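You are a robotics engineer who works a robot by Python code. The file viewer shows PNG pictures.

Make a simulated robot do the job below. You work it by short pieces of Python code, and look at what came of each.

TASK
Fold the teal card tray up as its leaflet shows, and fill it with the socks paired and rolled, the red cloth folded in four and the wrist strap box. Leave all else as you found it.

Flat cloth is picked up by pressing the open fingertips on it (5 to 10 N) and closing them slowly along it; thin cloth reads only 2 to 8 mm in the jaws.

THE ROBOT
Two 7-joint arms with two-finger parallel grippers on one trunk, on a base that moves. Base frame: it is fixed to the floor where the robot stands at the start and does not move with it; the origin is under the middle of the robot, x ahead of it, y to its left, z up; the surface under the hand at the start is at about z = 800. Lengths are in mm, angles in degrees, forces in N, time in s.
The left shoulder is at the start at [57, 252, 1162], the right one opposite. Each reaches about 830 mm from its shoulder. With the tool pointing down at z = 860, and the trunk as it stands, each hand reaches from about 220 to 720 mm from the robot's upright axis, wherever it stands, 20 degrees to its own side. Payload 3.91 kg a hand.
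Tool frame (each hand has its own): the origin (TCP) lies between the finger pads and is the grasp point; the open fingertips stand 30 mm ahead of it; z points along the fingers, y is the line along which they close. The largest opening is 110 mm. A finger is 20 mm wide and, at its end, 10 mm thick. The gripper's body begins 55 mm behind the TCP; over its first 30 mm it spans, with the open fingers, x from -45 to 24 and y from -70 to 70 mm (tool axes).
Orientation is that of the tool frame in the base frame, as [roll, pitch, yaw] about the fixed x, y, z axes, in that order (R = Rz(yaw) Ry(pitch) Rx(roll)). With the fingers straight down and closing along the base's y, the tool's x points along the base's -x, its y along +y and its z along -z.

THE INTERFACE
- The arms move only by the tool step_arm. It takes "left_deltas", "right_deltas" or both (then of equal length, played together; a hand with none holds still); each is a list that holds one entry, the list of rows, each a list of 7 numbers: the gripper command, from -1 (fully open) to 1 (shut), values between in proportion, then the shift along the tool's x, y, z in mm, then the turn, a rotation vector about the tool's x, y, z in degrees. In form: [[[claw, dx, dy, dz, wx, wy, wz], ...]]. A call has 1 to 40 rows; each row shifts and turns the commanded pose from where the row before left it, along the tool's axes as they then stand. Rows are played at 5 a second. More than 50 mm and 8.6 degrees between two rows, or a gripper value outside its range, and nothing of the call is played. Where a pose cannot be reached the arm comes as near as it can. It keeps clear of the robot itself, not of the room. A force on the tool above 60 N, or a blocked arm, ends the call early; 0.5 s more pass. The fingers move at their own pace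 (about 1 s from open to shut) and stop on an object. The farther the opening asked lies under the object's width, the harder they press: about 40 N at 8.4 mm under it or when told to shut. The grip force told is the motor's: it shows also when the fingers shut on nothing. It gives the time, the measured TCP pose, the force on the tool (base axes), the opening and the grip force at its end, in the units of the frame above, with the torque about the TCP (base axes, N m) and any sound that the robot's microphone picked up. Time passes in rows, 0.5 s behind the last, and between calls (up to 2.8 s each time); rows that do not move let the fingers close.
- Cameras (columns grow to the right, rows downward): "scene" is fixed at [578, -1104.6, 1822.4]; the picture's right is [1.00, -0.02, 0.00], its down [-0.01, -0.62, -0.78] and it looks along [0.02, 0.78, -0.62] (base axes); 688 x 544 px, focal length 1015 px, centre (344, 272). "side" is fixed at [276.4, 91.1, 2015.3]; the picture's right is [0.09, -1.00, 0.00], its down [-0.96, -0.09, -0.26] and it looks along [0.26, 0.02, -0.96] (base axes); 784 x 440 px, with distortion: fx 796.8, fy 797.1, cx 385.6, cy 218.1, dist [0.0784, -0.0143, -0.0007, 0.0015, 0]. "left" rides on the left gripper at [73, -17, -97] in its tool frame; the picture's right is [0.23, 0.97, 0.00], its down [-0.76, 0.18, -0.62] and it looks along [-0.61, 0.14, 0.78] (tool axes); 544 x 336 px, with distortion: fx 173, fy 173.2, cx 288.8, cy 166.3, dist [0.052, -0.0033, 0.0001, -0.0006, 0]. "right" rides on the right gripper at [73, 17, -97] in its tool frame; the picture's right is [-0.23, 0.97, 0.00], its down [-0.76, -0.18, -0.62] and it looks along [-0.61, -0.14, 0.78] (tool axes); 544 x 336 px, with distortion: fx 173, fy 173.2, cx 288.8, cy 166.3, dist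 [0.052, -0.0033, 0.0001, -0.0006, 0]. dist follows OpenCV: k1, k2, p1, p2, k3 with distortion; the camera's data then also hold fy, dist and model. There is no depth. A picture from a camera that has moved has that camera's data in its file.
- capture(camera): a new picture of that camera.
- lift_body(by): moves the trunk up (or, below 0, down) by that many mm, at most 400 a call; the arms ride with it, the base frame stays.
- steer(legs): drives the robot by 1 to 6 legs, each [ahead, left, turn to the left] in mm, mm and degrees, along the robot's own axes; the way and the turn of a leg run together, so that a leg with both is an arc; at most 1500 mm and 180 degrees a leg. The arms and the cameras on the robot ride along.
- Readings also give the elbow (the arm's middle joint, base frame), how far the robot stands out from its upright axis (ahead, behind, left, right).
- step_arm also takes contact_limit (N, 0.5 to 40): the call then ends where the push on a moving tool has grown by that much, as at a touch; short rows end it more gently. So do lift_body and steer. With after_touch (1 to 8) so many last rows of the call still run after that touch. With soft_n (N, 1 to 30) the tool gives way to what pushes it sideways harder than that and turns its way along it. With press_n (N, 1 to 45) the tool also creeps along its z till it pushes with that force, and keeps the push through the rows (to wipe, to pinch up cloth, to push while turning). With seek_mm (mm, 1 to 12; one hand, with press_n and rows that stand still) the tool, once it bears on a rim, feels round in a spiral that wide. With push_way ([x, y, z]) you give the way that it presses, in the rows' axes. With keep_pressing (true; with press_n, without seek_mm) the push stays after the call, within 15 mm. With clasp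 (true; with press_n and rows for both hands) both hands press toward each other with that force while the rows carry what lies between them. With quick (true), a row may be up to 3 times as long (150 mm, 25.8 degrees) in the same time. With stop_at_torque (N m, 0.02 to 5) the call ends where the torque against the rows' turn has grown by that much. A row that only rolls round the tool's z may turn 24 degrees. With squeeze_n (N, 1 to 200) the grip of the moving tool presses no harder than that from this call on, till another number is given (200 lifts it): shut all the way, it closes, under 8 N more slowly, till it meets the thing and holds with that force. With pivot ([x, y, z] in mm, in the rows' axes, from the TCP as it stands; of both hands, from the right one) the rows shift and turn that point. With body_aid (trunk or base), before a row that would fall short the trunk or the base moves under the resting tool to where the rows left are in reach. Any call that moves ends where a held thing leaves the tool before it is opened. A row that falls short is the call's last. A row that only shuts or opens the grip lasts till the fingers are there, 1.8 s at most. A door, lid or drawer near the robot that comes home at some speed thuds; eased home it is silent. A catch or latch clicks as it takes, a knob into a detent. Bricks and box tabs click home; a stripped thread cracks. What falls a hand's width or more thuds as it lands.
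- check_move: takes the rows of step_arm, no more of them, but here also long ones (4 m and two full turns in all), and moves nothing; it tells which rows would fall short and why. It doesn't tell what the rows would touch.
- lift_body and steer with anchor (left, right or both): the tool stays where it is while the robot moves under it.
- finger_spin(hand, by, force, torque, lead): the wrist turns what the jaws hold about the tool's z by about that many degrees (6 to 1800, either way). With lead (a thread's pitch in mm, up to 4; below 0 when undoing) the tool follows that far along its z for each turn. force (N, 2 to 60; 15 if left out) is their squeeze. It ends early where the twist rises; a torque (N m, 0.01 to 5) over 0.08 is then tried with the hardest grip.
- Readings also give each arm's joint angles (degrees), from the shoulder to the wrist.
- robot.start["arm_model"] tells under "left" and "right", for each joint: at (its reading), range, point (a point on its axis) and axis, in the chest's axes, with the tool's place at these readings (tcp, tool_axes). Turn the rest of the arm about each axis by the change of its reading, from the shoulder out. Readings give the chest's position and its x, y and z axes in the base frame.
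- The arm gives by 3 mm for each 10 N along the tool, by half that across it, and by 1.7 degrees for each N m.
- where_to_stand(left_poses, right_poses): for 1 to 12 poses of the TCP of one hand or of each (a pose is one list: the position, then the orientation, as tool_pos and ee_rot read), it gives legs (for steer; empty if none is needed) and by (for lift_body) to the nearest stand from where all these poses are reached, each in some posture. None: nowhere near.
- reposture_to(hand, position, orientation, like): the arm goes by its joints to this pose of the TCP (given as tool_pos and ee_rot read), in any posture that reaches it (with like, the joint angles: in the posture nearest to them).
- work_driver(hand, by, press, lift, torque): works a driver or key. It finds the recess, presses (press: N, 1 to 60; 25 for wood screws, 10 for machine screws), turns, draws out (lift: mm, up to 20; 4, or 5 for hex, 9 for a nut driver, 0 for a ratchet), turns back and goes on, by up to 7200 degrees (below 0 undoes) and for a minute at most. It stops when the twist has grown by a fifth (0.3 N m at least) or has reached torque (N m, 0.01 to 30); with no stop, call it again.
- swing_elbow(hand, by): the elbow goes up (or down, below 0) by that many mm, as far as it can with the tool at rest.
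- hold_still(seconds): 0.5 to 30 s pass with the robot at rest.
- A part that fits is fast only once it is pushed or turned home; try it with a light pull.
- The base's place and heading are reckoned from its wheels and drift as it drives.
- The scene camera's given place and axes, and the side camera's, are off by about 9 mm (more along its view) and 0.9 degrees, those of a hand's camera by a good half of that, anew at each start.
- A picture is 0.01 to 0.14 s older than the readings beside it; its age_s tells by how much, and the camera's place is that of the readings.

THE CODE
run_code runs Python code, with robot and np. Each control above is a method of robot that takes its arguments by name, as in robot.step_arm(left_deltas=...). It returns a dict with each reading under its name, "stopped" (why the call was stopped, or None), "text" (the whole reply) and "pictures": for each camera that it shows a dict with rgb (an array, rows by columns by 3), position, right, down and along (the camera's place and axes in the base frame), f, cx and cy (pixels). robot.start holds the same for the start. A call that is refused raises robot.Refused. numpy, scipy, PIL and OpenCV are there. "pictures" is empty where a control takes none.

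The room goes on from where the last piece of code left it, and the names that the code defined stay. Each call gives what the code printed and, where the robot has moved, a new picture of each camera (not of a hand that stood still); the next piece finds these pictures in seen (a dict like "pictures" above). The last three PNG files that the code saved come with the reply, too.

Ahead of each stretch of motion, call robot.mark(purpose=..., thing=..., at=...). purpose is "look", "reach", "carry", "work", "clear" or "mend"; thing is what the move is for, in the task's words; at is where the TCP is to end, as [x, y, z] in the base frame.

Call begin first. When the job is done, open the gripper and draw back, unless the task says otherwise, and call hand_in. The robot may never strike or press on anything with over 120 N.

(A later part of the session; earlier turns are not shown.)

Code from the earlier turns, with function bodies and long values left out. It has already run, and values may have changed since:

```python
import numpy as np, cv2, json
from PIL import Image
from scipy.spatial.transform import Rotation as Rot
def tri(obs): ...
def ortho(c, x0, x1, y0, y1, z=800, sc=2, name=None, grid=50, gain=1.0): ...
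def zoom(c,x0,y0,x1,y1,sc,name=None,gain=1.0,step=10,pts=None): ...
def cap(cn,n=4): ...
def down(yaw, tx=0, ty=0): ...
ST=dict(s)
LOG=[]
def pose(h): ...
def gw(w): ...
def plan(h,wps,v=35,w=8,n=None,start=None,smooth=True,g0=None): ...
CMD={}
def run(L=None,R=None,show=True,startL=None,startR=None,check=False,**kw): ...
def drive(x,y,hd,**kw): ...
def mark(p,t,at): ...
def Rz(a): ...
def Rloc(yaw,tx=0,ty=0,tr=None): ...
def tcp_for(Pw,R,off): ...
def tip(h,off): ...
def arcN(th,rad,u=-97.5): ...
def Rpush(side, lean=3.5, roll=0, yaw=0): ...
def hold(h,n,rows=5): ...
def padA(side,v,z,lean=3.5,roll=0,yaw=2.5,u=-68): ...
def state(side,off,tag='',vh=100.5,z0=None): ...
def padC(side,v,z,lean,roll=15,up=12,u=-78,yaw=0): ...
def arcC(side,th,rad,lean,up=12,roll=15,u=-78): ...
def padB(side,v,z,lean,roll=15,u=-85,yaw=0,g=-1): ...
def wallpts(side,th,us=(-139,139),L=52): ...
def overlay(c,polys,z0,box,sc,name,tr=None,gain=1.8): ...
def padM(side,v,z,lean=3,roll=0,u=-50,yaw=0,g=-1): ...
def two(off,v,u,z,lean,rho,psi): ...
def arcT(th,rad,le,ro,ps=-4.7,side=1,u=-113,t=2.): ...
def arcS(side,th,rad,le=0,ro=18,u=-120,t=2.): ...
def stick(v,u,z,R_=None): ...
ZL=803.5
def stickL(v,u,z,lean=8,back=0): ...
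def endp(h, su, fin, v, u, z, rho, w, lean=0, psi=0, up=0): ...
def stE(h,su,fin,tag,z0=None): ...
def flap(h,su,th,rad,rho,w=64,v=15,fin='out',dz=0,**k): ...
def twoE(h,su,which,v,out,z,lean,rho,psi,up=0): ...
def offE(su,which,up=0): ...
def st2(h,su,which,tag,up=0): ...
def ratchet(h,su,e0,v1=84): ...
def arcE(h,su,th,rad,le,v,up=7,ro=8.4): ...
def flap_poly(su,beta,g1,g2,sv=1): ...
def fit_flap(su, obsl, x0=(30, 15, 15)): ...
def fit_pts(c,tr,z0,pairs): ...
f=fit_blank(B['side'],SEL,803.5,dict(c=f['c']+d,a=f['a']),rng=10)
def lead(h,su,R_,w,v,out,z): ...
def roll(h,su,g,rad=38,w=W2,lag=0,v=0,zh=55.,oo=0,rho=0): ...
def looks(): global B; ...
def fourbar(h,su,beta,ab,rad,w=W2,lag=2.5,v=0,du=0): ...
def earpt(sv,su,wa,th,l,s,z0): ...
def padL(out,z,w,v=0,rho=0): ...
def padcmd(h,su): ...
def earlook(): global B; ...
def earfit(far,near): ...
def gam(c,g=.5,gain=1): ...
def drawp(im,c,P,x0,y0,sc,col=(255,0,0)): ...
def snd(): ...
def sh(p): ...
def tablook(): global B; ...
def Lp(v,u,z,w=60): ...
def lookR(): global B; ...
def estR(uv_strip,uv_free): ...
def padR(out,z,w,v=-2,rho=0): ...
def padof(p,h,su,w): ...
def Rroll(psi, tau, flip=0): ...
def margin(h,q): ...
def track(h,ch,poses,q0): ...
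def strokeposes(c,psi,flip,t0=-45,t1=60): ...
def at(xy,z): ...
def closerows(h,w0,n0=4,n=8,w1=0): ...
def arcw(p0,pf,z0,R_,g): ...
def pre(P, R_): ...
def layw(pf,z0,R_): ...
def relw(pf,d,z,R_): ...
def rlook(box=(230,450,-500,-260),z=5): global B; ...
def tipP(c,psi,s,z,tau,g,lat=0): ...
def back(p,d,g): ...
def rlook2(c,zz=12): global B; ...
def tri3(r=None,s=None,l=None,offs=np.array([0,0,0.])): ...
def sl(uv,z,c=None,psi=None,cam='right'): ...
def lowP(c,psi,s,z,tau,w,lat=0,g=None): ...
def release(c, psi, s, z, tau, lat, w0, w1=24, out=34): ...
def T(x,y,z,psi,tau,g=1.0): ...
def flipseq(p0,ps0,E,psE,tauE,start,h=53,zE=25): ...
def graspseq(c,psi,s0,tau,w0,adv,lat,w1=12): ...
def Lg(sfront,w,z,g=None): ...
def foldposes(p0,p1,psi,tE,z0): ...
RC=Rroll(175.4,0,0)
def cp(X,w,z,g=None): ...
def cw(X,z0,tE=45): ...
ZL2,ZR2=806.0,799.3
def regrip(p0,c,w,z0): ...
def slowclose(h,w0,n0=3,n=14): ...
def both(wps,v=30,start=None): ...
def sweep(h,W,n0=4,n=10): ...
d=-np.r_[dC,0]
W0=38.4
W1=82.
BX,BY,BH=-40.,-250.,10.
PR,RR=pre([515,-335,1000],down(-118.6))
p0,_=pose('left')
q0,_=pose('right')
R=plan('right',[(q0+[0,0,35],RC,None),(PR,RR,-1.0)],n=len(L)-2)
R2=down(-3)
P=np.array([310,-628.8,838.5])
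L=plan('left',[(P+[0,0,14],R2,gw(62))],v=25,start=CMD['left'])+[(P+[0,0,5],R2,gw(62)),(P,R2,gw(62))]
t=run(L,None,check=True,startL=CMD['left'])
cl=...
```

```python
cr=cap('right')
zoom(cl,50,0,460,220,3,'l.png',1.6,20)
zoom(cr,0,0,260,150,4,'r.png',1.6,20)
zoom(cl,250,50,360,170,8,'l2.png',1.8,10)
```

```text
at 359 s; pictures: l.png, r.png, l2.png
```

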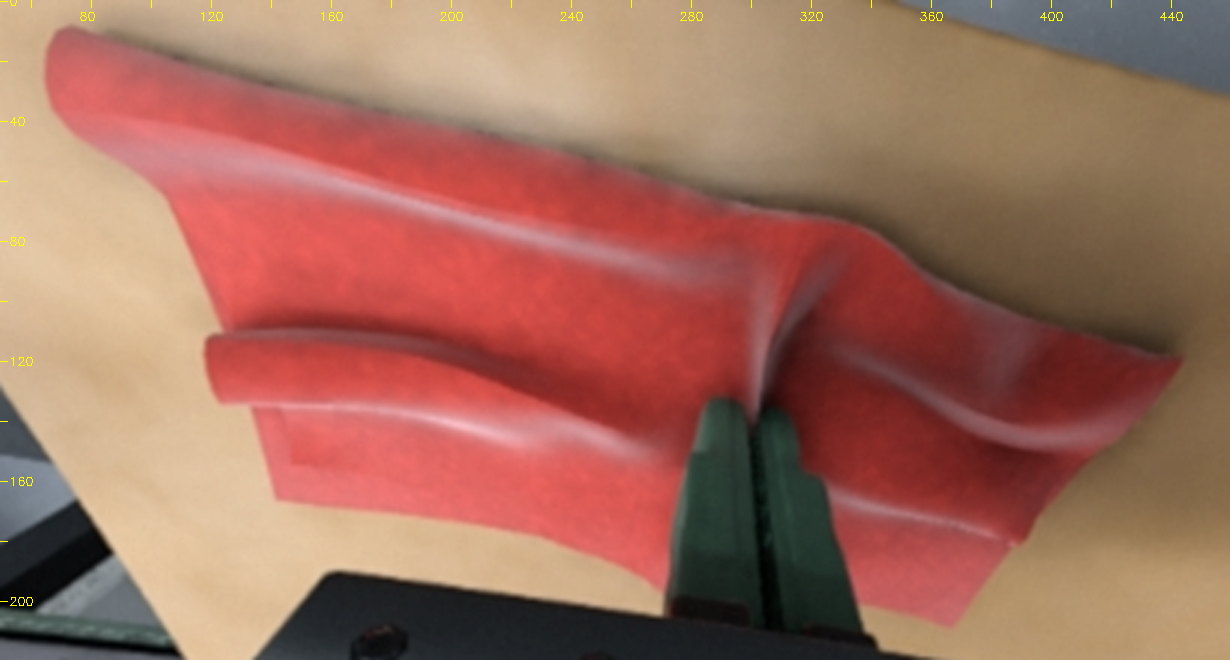

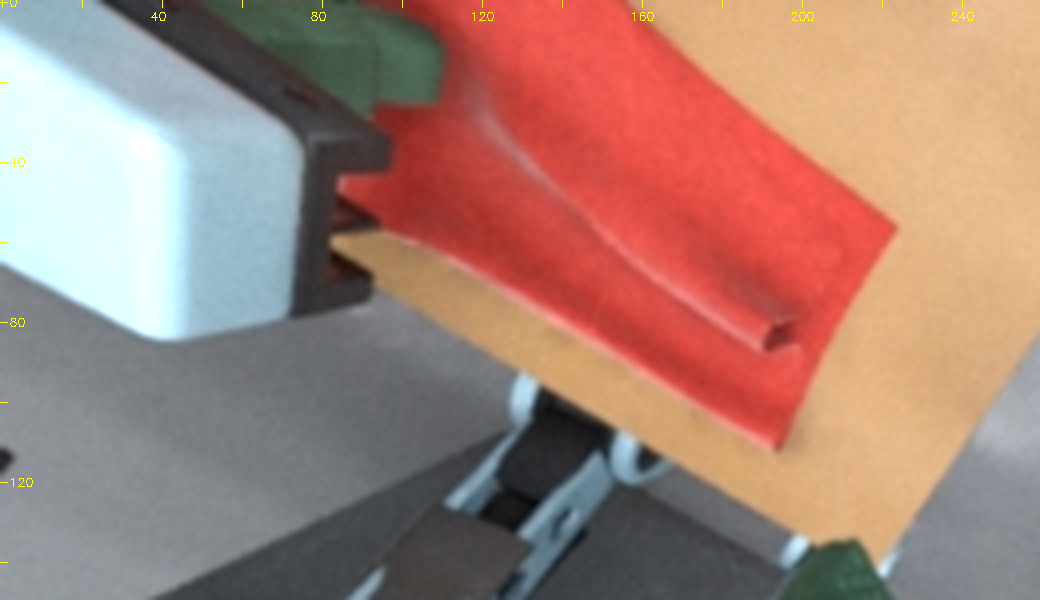

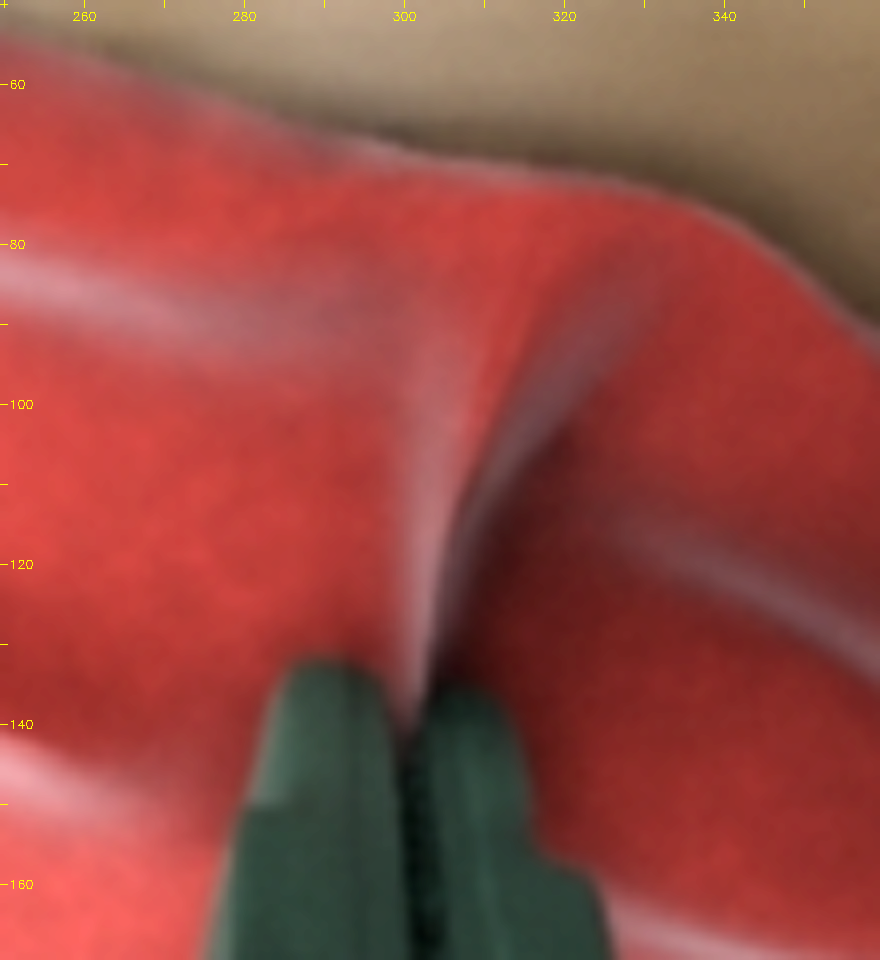

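```python
p0,R0=pose('left')
L=[(p0,R0,gw(w)) for w in np.linspace(13,66,9)]+[(p0,R0,gw(66))]*2
mark('mend','red cloth',p0)
run(L,None,press_n=8)
cl=cap('left'); cr=cap('right')
ortho(cl,210,420,-800,-460,ZL2+2,3,'o.png',25,1.3)
zoom(cr,0,0,260,150,4,'r.png',1.6,20)
```

```text
t 368.1 stopped: None
  l [311.7, -629.0, 835.1] [180.0, 0.1, 177.2] F [0.0, -1.4, 8.1] T [0.24, 0.05, 0.02] w 66.0 0.0 el [216.1, -335.8, 1022.0]
  r [392.0, -857.4, 998.5] [-179.7, 0.0, 50.6] F [0.1, 0.0, 0.3] T [-0.02, 0.01, 0.02] w 109.9 0.1 el [200.0, -1097.0, 1164.9]
  extra {'left_mean force': [0.04, -1.09, 8.01], 'right_mean force': [0.16, -0.02, 0.29], "left joints allow a turn about the tool's z of": [250.0, -110.0], 'stops so far': '2, the hardest at 90 N'}
at 368 s; pictures: scene, left, side, o.png, r.png
```

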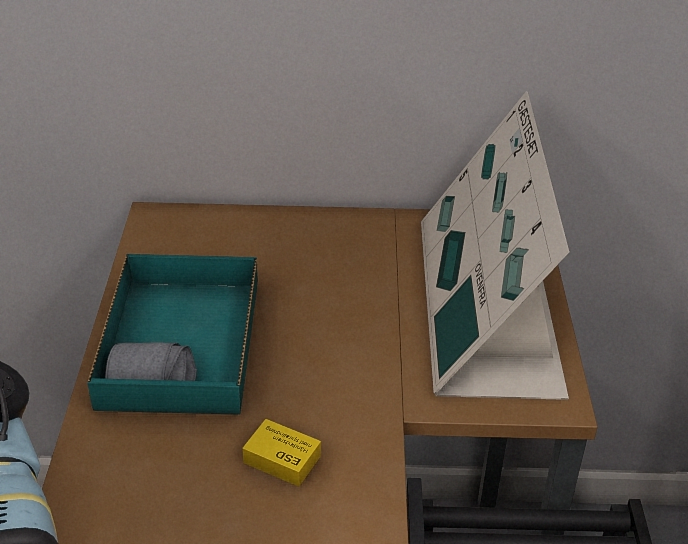

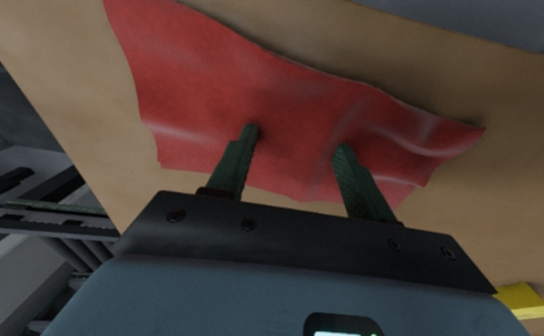

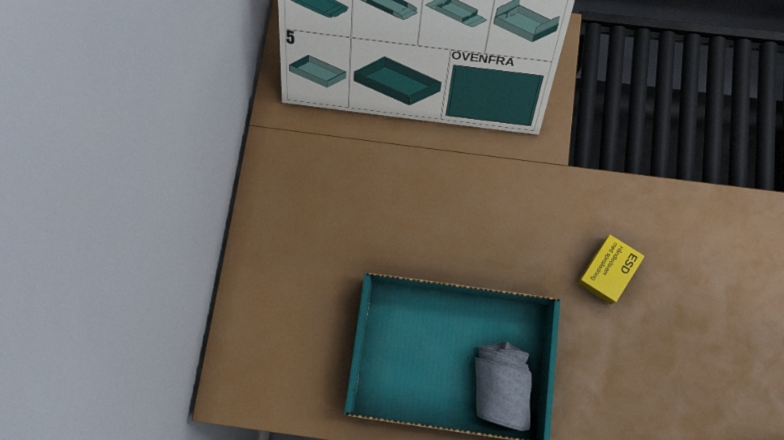

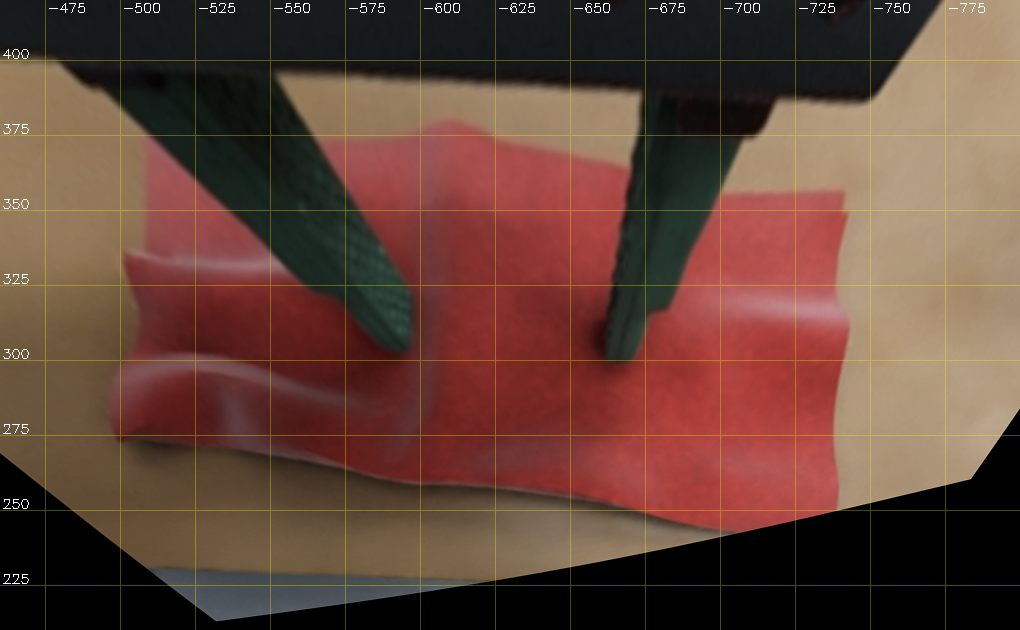

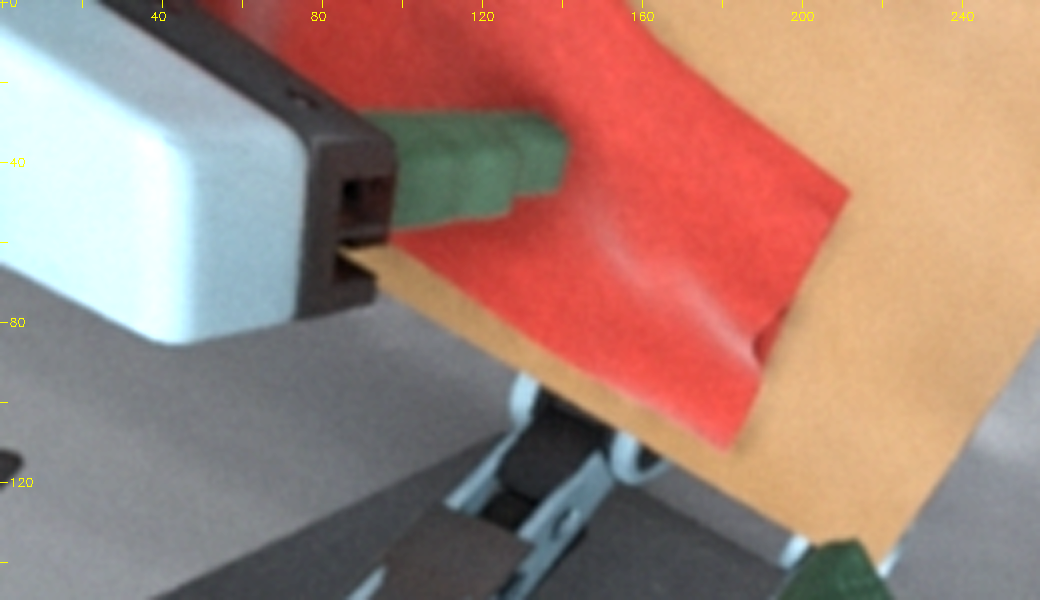

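```python
p0,R0=pose('left')
p1=p0+[0.2,4,0]; R1=Rot.from_euler('x',0.8,degrees=True).as_matrix()@R0
L=[(p0+[0.1,2,0],R0,gw(62)),(p1,R0,gw(58)),(p1,R1,gw(58))]+[(p1,R1,gw(58))]*4
mark('mend','red cloth',p1)
run(L,None,press_n=10)
cl=cap('left')
ortho(cl,210,420,-800,-460,ZL2+2,3,'o.png',25,1.3)
```

```text
t 369.9 stopped: None
  l [311.9, -626.0, 834.6] [179.4, 0.1, 177.1] F [0.4, -1.9, 9.7] T [0.08, 0.06, 0.0] w 57.0 0.1 el [214.8, -335.1, 1022.0]
  r [392.2, -857.4, 998.3] [-179.7, 0.0, 50.6] F [0.3, 0.1, 0.3] T [-0.01, 0.03, 0.02] w 109.9 0.2 el [200.0, -1097.0, 1164.9]
  extra {'left_mean force': [0.71, -1.59, 9.5], 'right_mean force': [0.16, -0.01, 0.3], "left joints allow a turn about the tool's z of": [250.0, -110.0], 'stops so far': '2, the hardest at 90 N'}
at 370 s; pictures: scene, left, side, o.png
```

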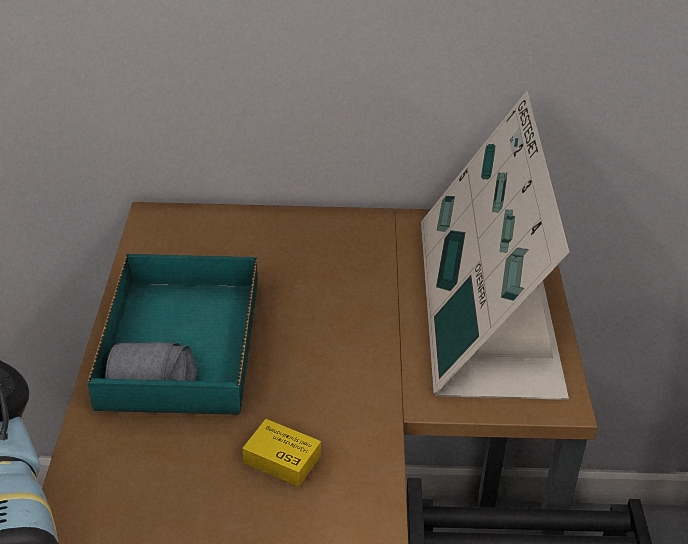

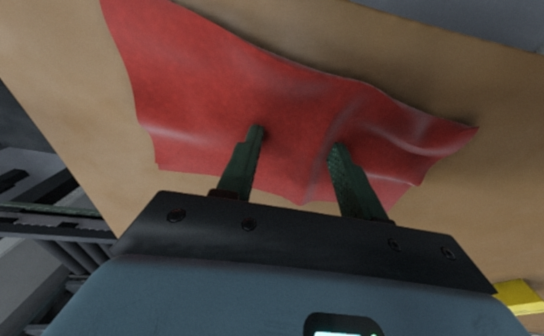

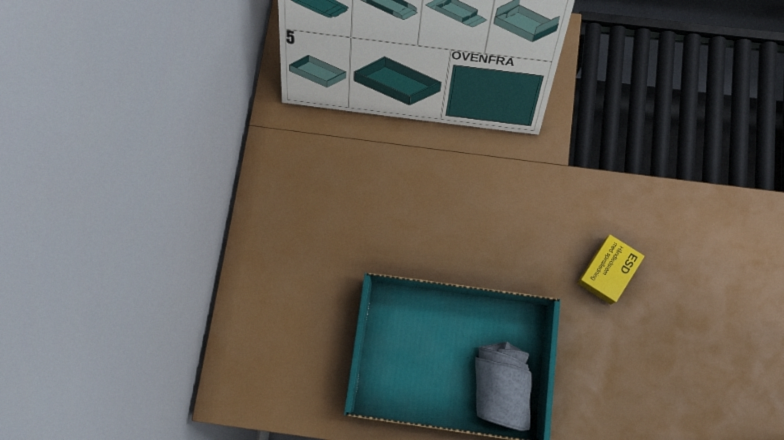

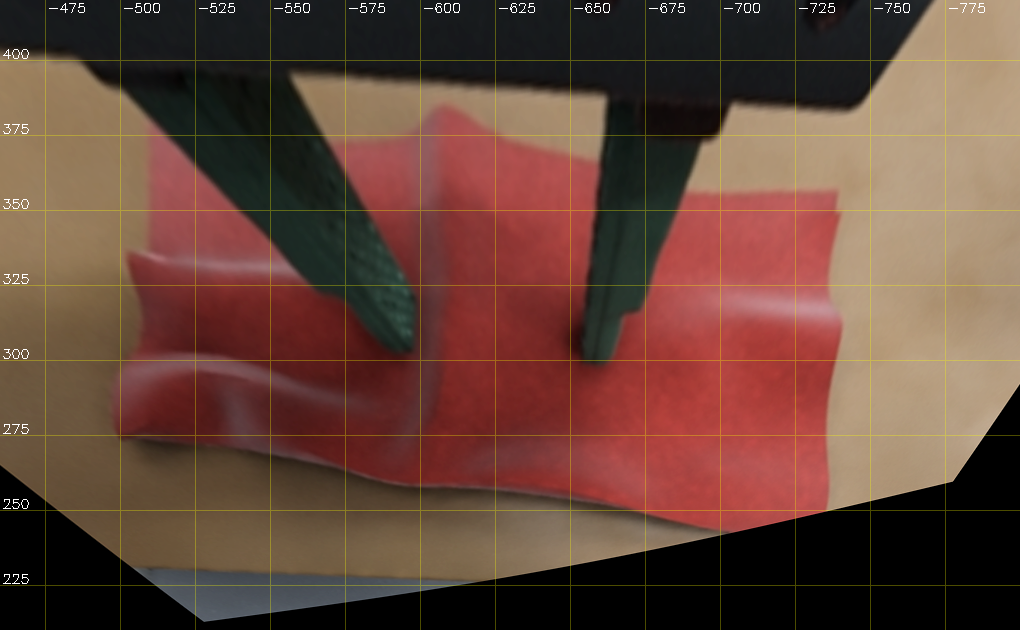

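```python
p0,R0=pose('left')
R1=Rot.from_euler('x',0.4,degrees=True).as_matrix()@R0
L=[(p0,R1,gw(57))]*3+[(p0,R1,gw(w)) for w in np.linspace(57,29,8)[1:]]
mark('work','red cloth',p0)
run(L,None,press_n=10)
cl=cap('left')
ortho(cl,210,420,-800,-460,ZL2+2,3,'o.png',25,1.3)
```

```text
t 373.5 stopped: None
  l [311.9, -625.3, 834.7] [179.3, 0.1, 177.2] F [1.3, 0.1, 9.9] T [-0.1, 0.01, -0.03] w 29.2 0.6 el [214.9, -334.1, 1021.9]
  r [392.1, -857.3, 998.5] [-179.7, 0.0, 50.6] F [0.3, 0.1, 0.2] T [-0.02, 0.03, 0.02] w 109.9 0.0 el [200.0, -1097.0, 1164.9]
  extra {'left_mean force': [0.71, -0.07, 10.08], 'right_mean force': [0.32, 0.09, 0.19], "left joints allow a turn about the tool's z of": [250.0, -110.0], 'stops so far': '2, the hardest at 90 N'}
at 374 s; pictures: scene, left, side, o.png
```

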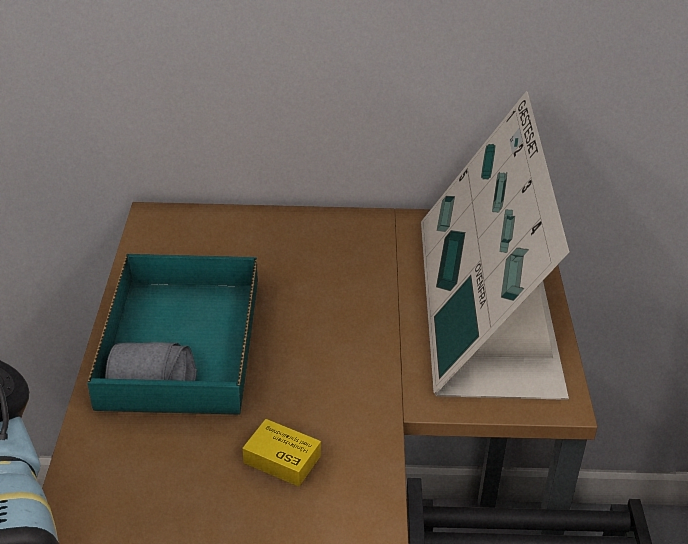

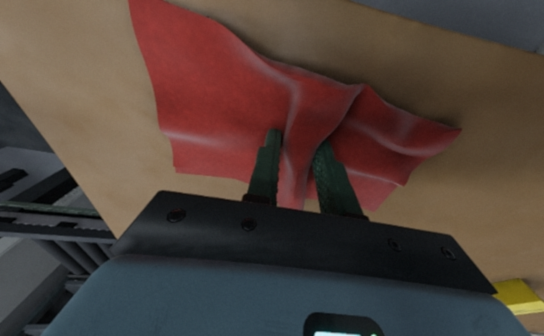

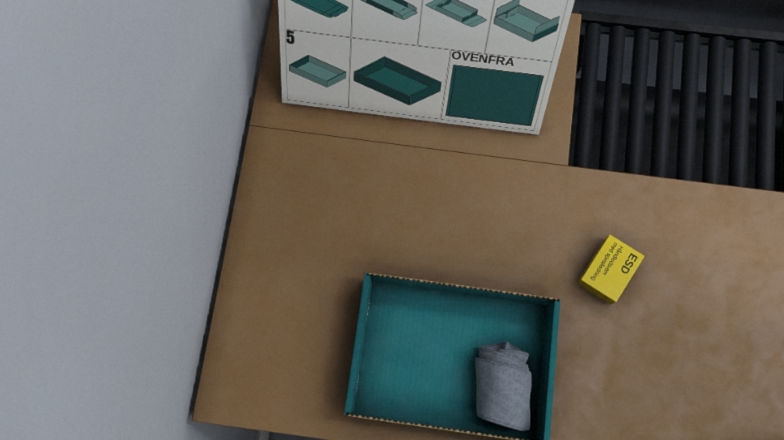

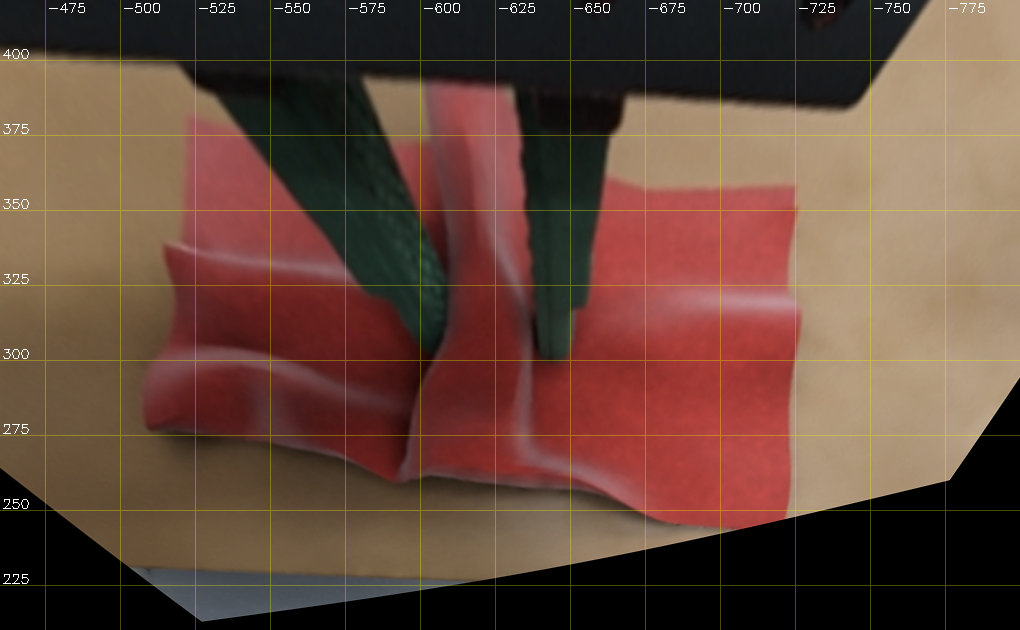

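```python
p0,R0=pose('left')
L=[(p0,R0,gw(29))]+[(p0,R0,gw(w)) for w in np.linspace(29,5,7)[1:]]+[(p0,R0,1.0)]*2
run(L,None,press_n=10,squeeze_n=25)
cl=cap('left'); cr=cap('right')
ortho(cl,210,420,-800,-460,ZL2+2,3,'o.png',25,1.3)
zoom(cl,120,0,460,220,3,'l.png',1.6,20)
```

```text
t 376.7 stopped: None
  l [311.9, -625.1, 834.8] [179.2, 0.0, 176.9] F [1.0, 0.1, 9.9] T [-0.06, 0.02, 0.0] w 11.0 23.0 el [215.1, -335.1, 1022.1]
  r [392.1, -857.2, 998.4] [-179.7, 0.0, 50.6] F [0.3, 0.1, 0.2] T [-0.03, 0.04, 0.02] w 109.9 0.0 el [200.0, -1097.0, 1164.9]
  extra {'left_mean force': [0.53, 0.18, 9.92], 'right_mean force': [0.34, 0.05, 0.2], "left joints allow a turn about the tool's z of": [250.0, -110.0], 'stops so far': '2, the hardest at 90 N'}
at 377 s; pictures: scene, left, side, o.png, l.png
```

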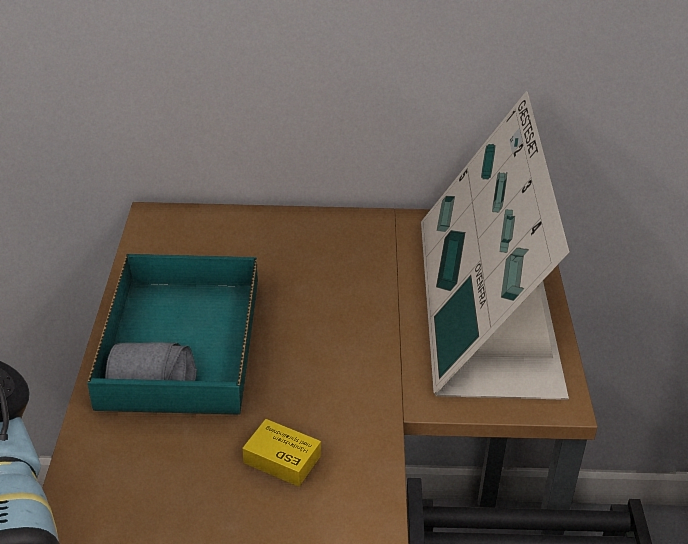

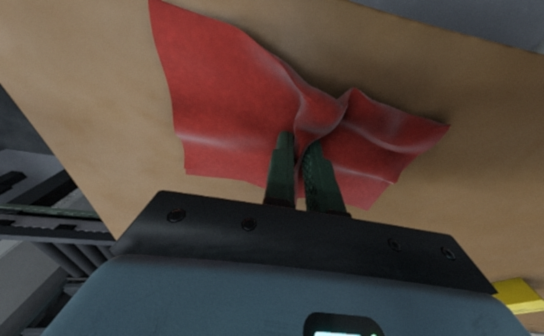

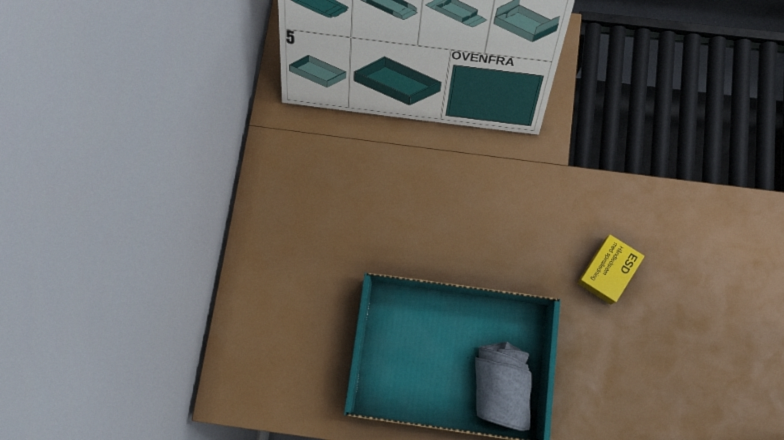

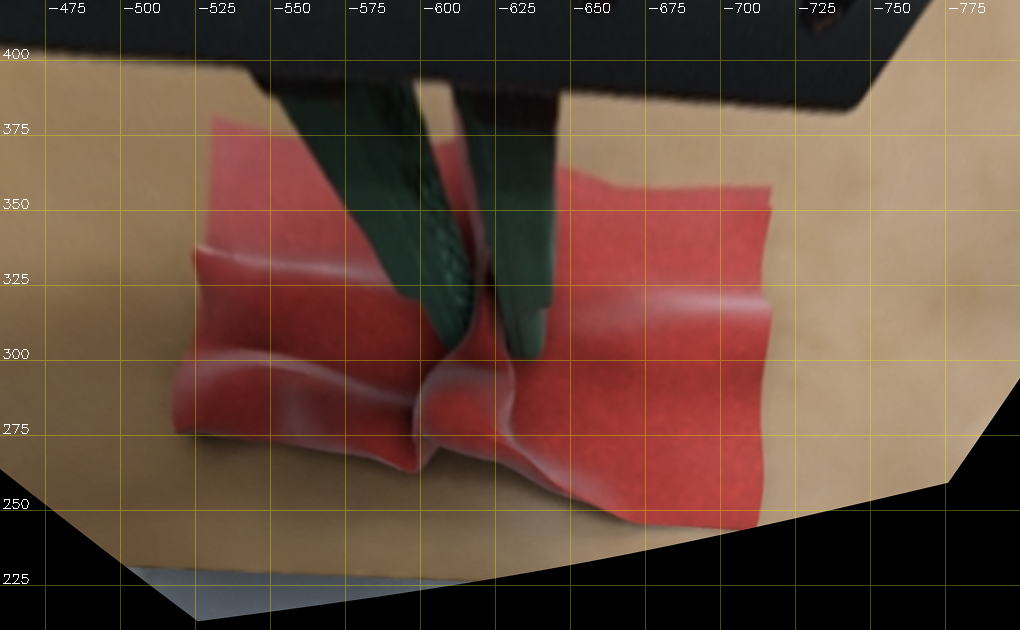

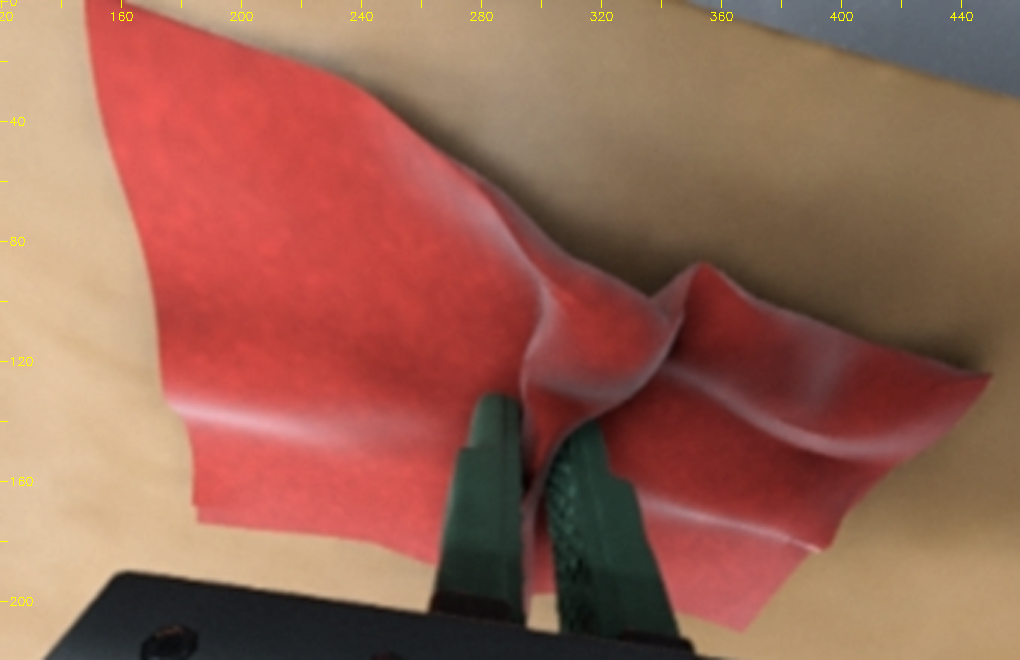

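```python
p0,R0=pose('left')
L=plan('left',[(p0+[0,0,60],R2,1.0)],n=5)
L+=plan('left',[(p0+[0,0,180],R2,1.0)],n=6,start=L[-1][:2])
t=run(L,None,check=True); print(t)
if t.startswith('every row'):
    mark('work','red cloth',L[-1][0])
    run(L,None)
    cl=cap('left'); cr=cap('right')
    zoom(cl,180,20,420,220,4,'l.png',1.6,20)
    zoom(cr,0,0,260,150,4,'r.png',1.6,20)
```

```text
every row is in reach
t 379.4 stopped: None
  l [312.0, -624.7, 1009.4] [179.9, -0.4, 177.0] F [0.7, 0.0, -0.5] T [-0.01, 0.09, 0.0] w 9.4 20.9 el [247.1, -328.3, 1145.0]
  r [392.6, -857.2, 998.0] [-179.7, 0.1, 50.6] F [0.1, 0.0, 0.3] T [-0.01, 0.01, 0.02] w 109.9 0.1 el [200.0, -1097.0, 1164.9]
  extra {"left joints allow a turn about the tool's z of": [250.0, -90.0], 'stops so far': '2, the hardest at 90 N'}
at 379 s; pictures: scene, left, side, l.png, r.png
```

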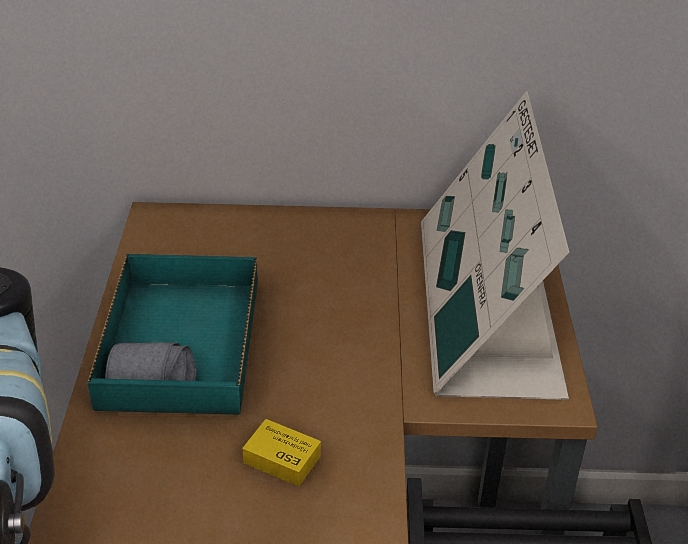

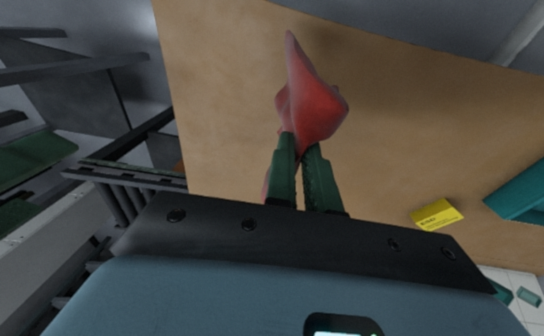

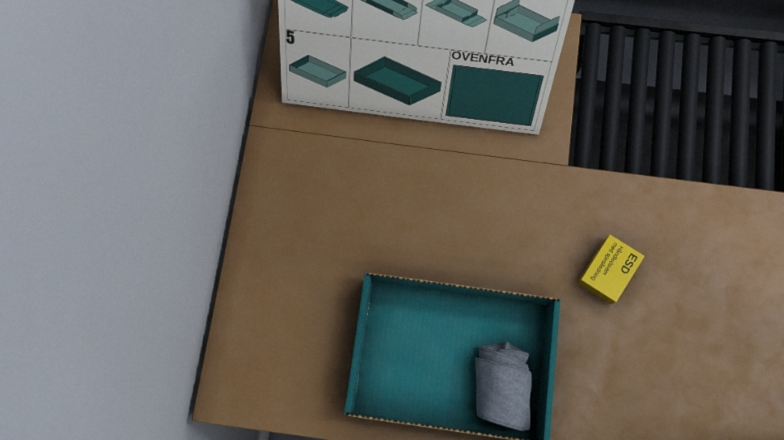

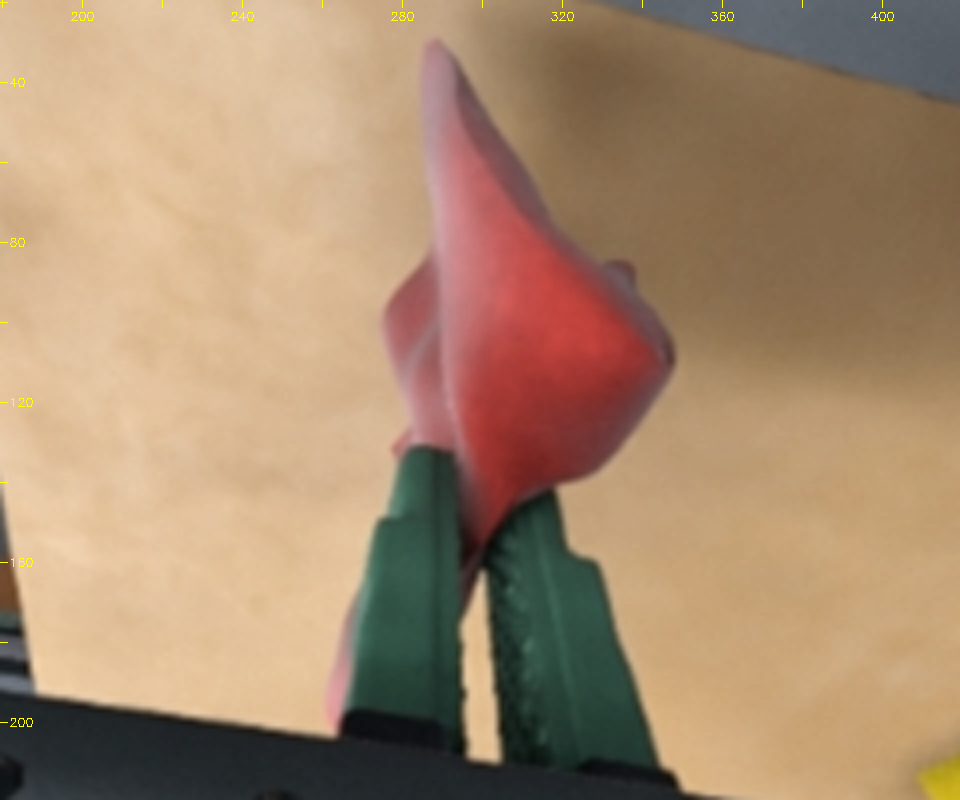

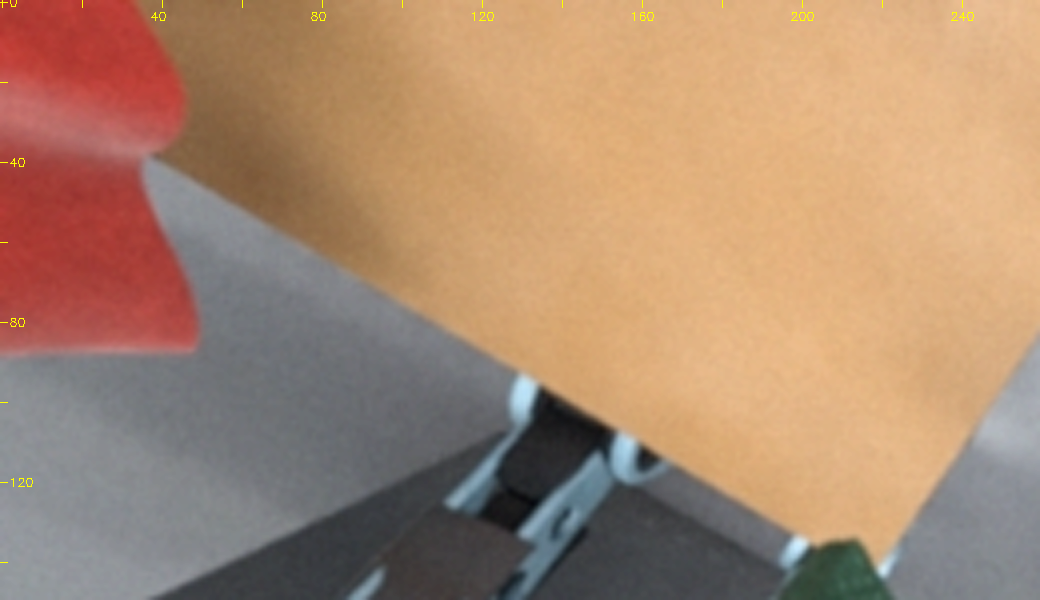

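```python
seenp=[]
for r in LOG:
    try:
        b=tuple(np.round(r['robot x, y, heading'],0))
        if not seenp or np.abs(np.array(b)-np.array(seenp[-1][0])).max()>3: seenp.append((b,r.get('stands out')))
    except Exception as e: pass
for s in seenp: print(s)
print(ST['chest position'])
```

```text
[-97.1, -666.7, 1176.3]
at 379 s; pictures: none, as the robot has not moved
```

```python
import re
last=None
for t_ in LOG:
    m=re.search(r'robot x, y, heading: (\[.*?\])',t_); s=re.search(r'stands out: (\[.*?\])',t_)
    if m:
        b=np.array(eval(m.group(1)))
        if last is None or np.abs(b-last).max()>3: print(b,s and s.group(1),re.search(r'time_s: (\S+)',t_).group(1)); last=b
```

```text
[  49.2 -191.5   22.2] [650.0, 280.0, 370.0, 410.0] 2.5
[ -22.1 -192.2   22.2] [630.0, 280.0, 370.0, 340.0] 39.6
[   2.5 -275.8   22.3] [550.0, 280.0, 490.0, 360.0] 93.6
[-148.7 -461.9   19.6] [610.0, 280.0, 310.0, 570.0] 215.2
[-136.6 -667.1   -1. ] [660.0, 280.0, 370.0, 380.0] 310.8
at 379 s; pictures: none, as the robot has not moved
```

```python
mark('carry','red cloth',[392,-124,1010])
drive(BX,BY,BH)
cl=cap('left'); cr=cap('right'); cs=cap('side'); cc=cap('scene')
zoom(cc,0,250,340,544,3,'sc.png',1.4,20)
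a=ortho(cl,260,520,-180,180,ZL+56,2,None,50,1.4); b=ortho(cs,260,520,-180,180,800.5+56,2,None,50,1.4)
Image.fromarray(np.hstack([a,b])).save('o.png')
```

```text
t 383.7 stopped: None
  l [391.2, -127.4, 1009.1] [179.9, -0.3, -171.8] F [0.3, 0.9, -0.6] T [-0.14, 0.03, 0.0] w 9.4 20.3 el [271.0, 151.0, 1145.1]
  r [515.7, -339.8, 998.1] [-179.7, 0.0, 61.8] F [0.3, -0.2, 0.1] T [0.02, 0.03, 0.02] w 109.9 0.0 el [373.0, -612.0, 1165.0]
  extra {'stops so far': '2, the hardest at 90 N'}
[-42.0, -257.6, 10.5] [-2.0, -248.0, 1176.5]
at 384 s; pictures: scene, right, left, side, sc.png, o.png
```

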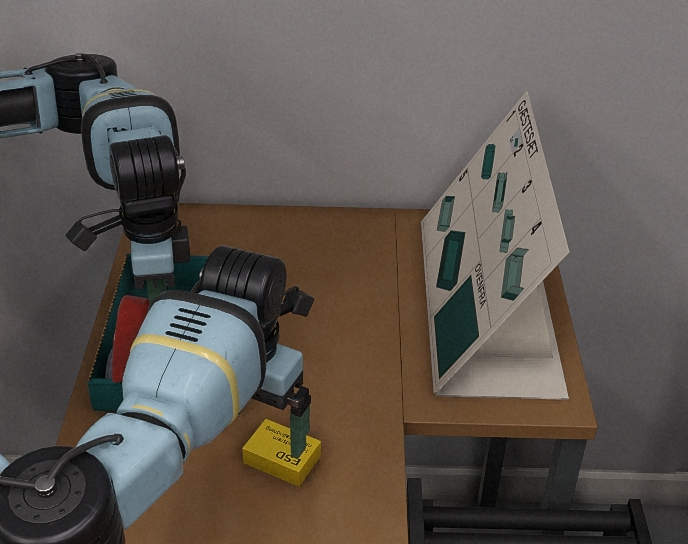

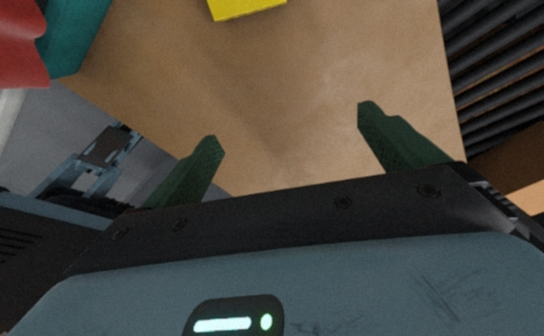

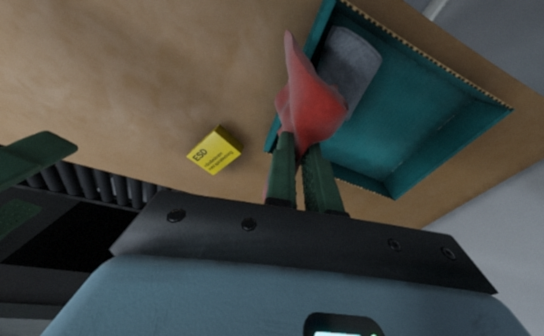

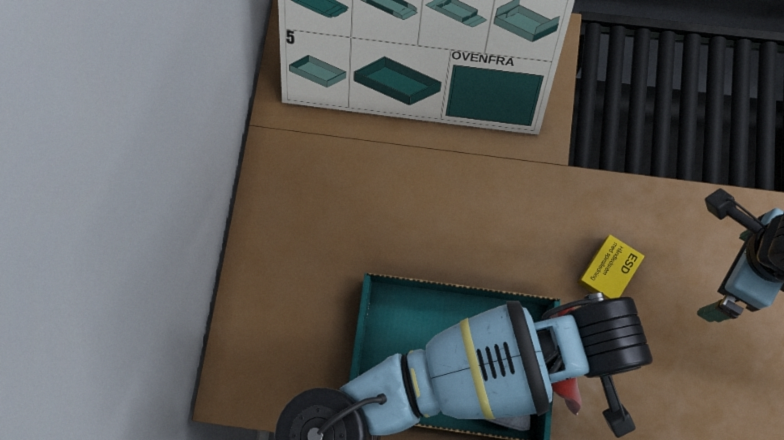

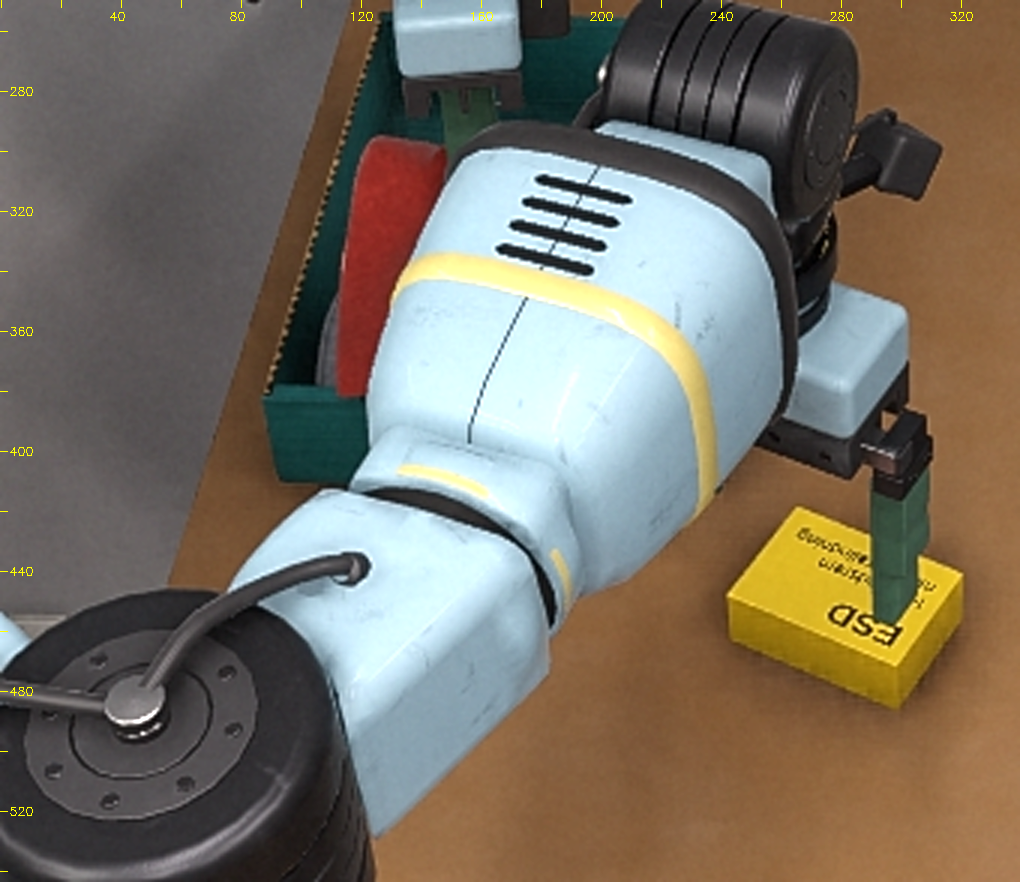

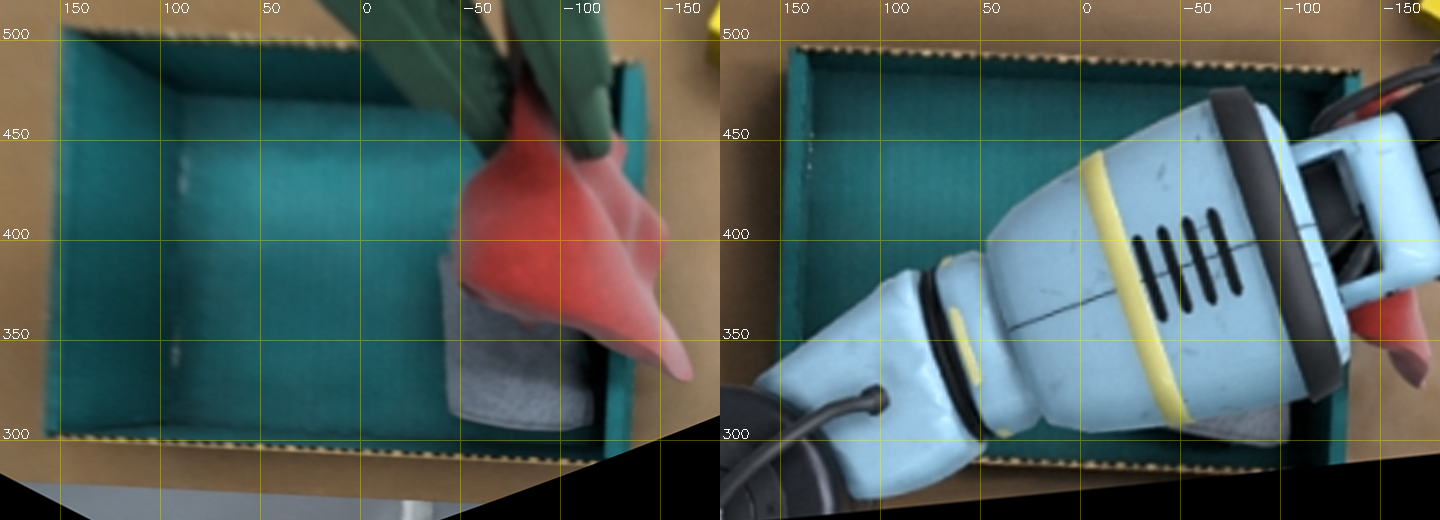

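```python
print(tri([(cl,(288,30)),(cr,(49,86))]), tri([(cl,(288,30)),(cc,(113,381))]), tri([(cs,(577,413)),(cc,(113,381))]))
zoom(cr,0,0,130,130,6,'r.png',1.6,10)
zoom(cs,520,270,660,440,5,'s.png',1.6,10)
zoom(cl,180,0,520,220,3,'l.png',1.6,20)
print(f)
```

```text
(array([ 326.32, -163.22,  881.16]), [np.float64(4.2236222770610405), np.float64(4.223622277061044)]) (array([ 327.08, -159.81,  885.88]), [np.float64(1.1490824652051244), np.float64(1.1490824652052212)]) (array([ 326.35, -162.37,  888.  ]), [np.float64(0.22717710544236977), np.float64(0.2271771054424256)])
{'c': array([390.02,   7.47,   0.  ]), 'a': np.float64(-2.3726386160726887)}
at 384 s; pictures: r.png, s.png, l.png
```

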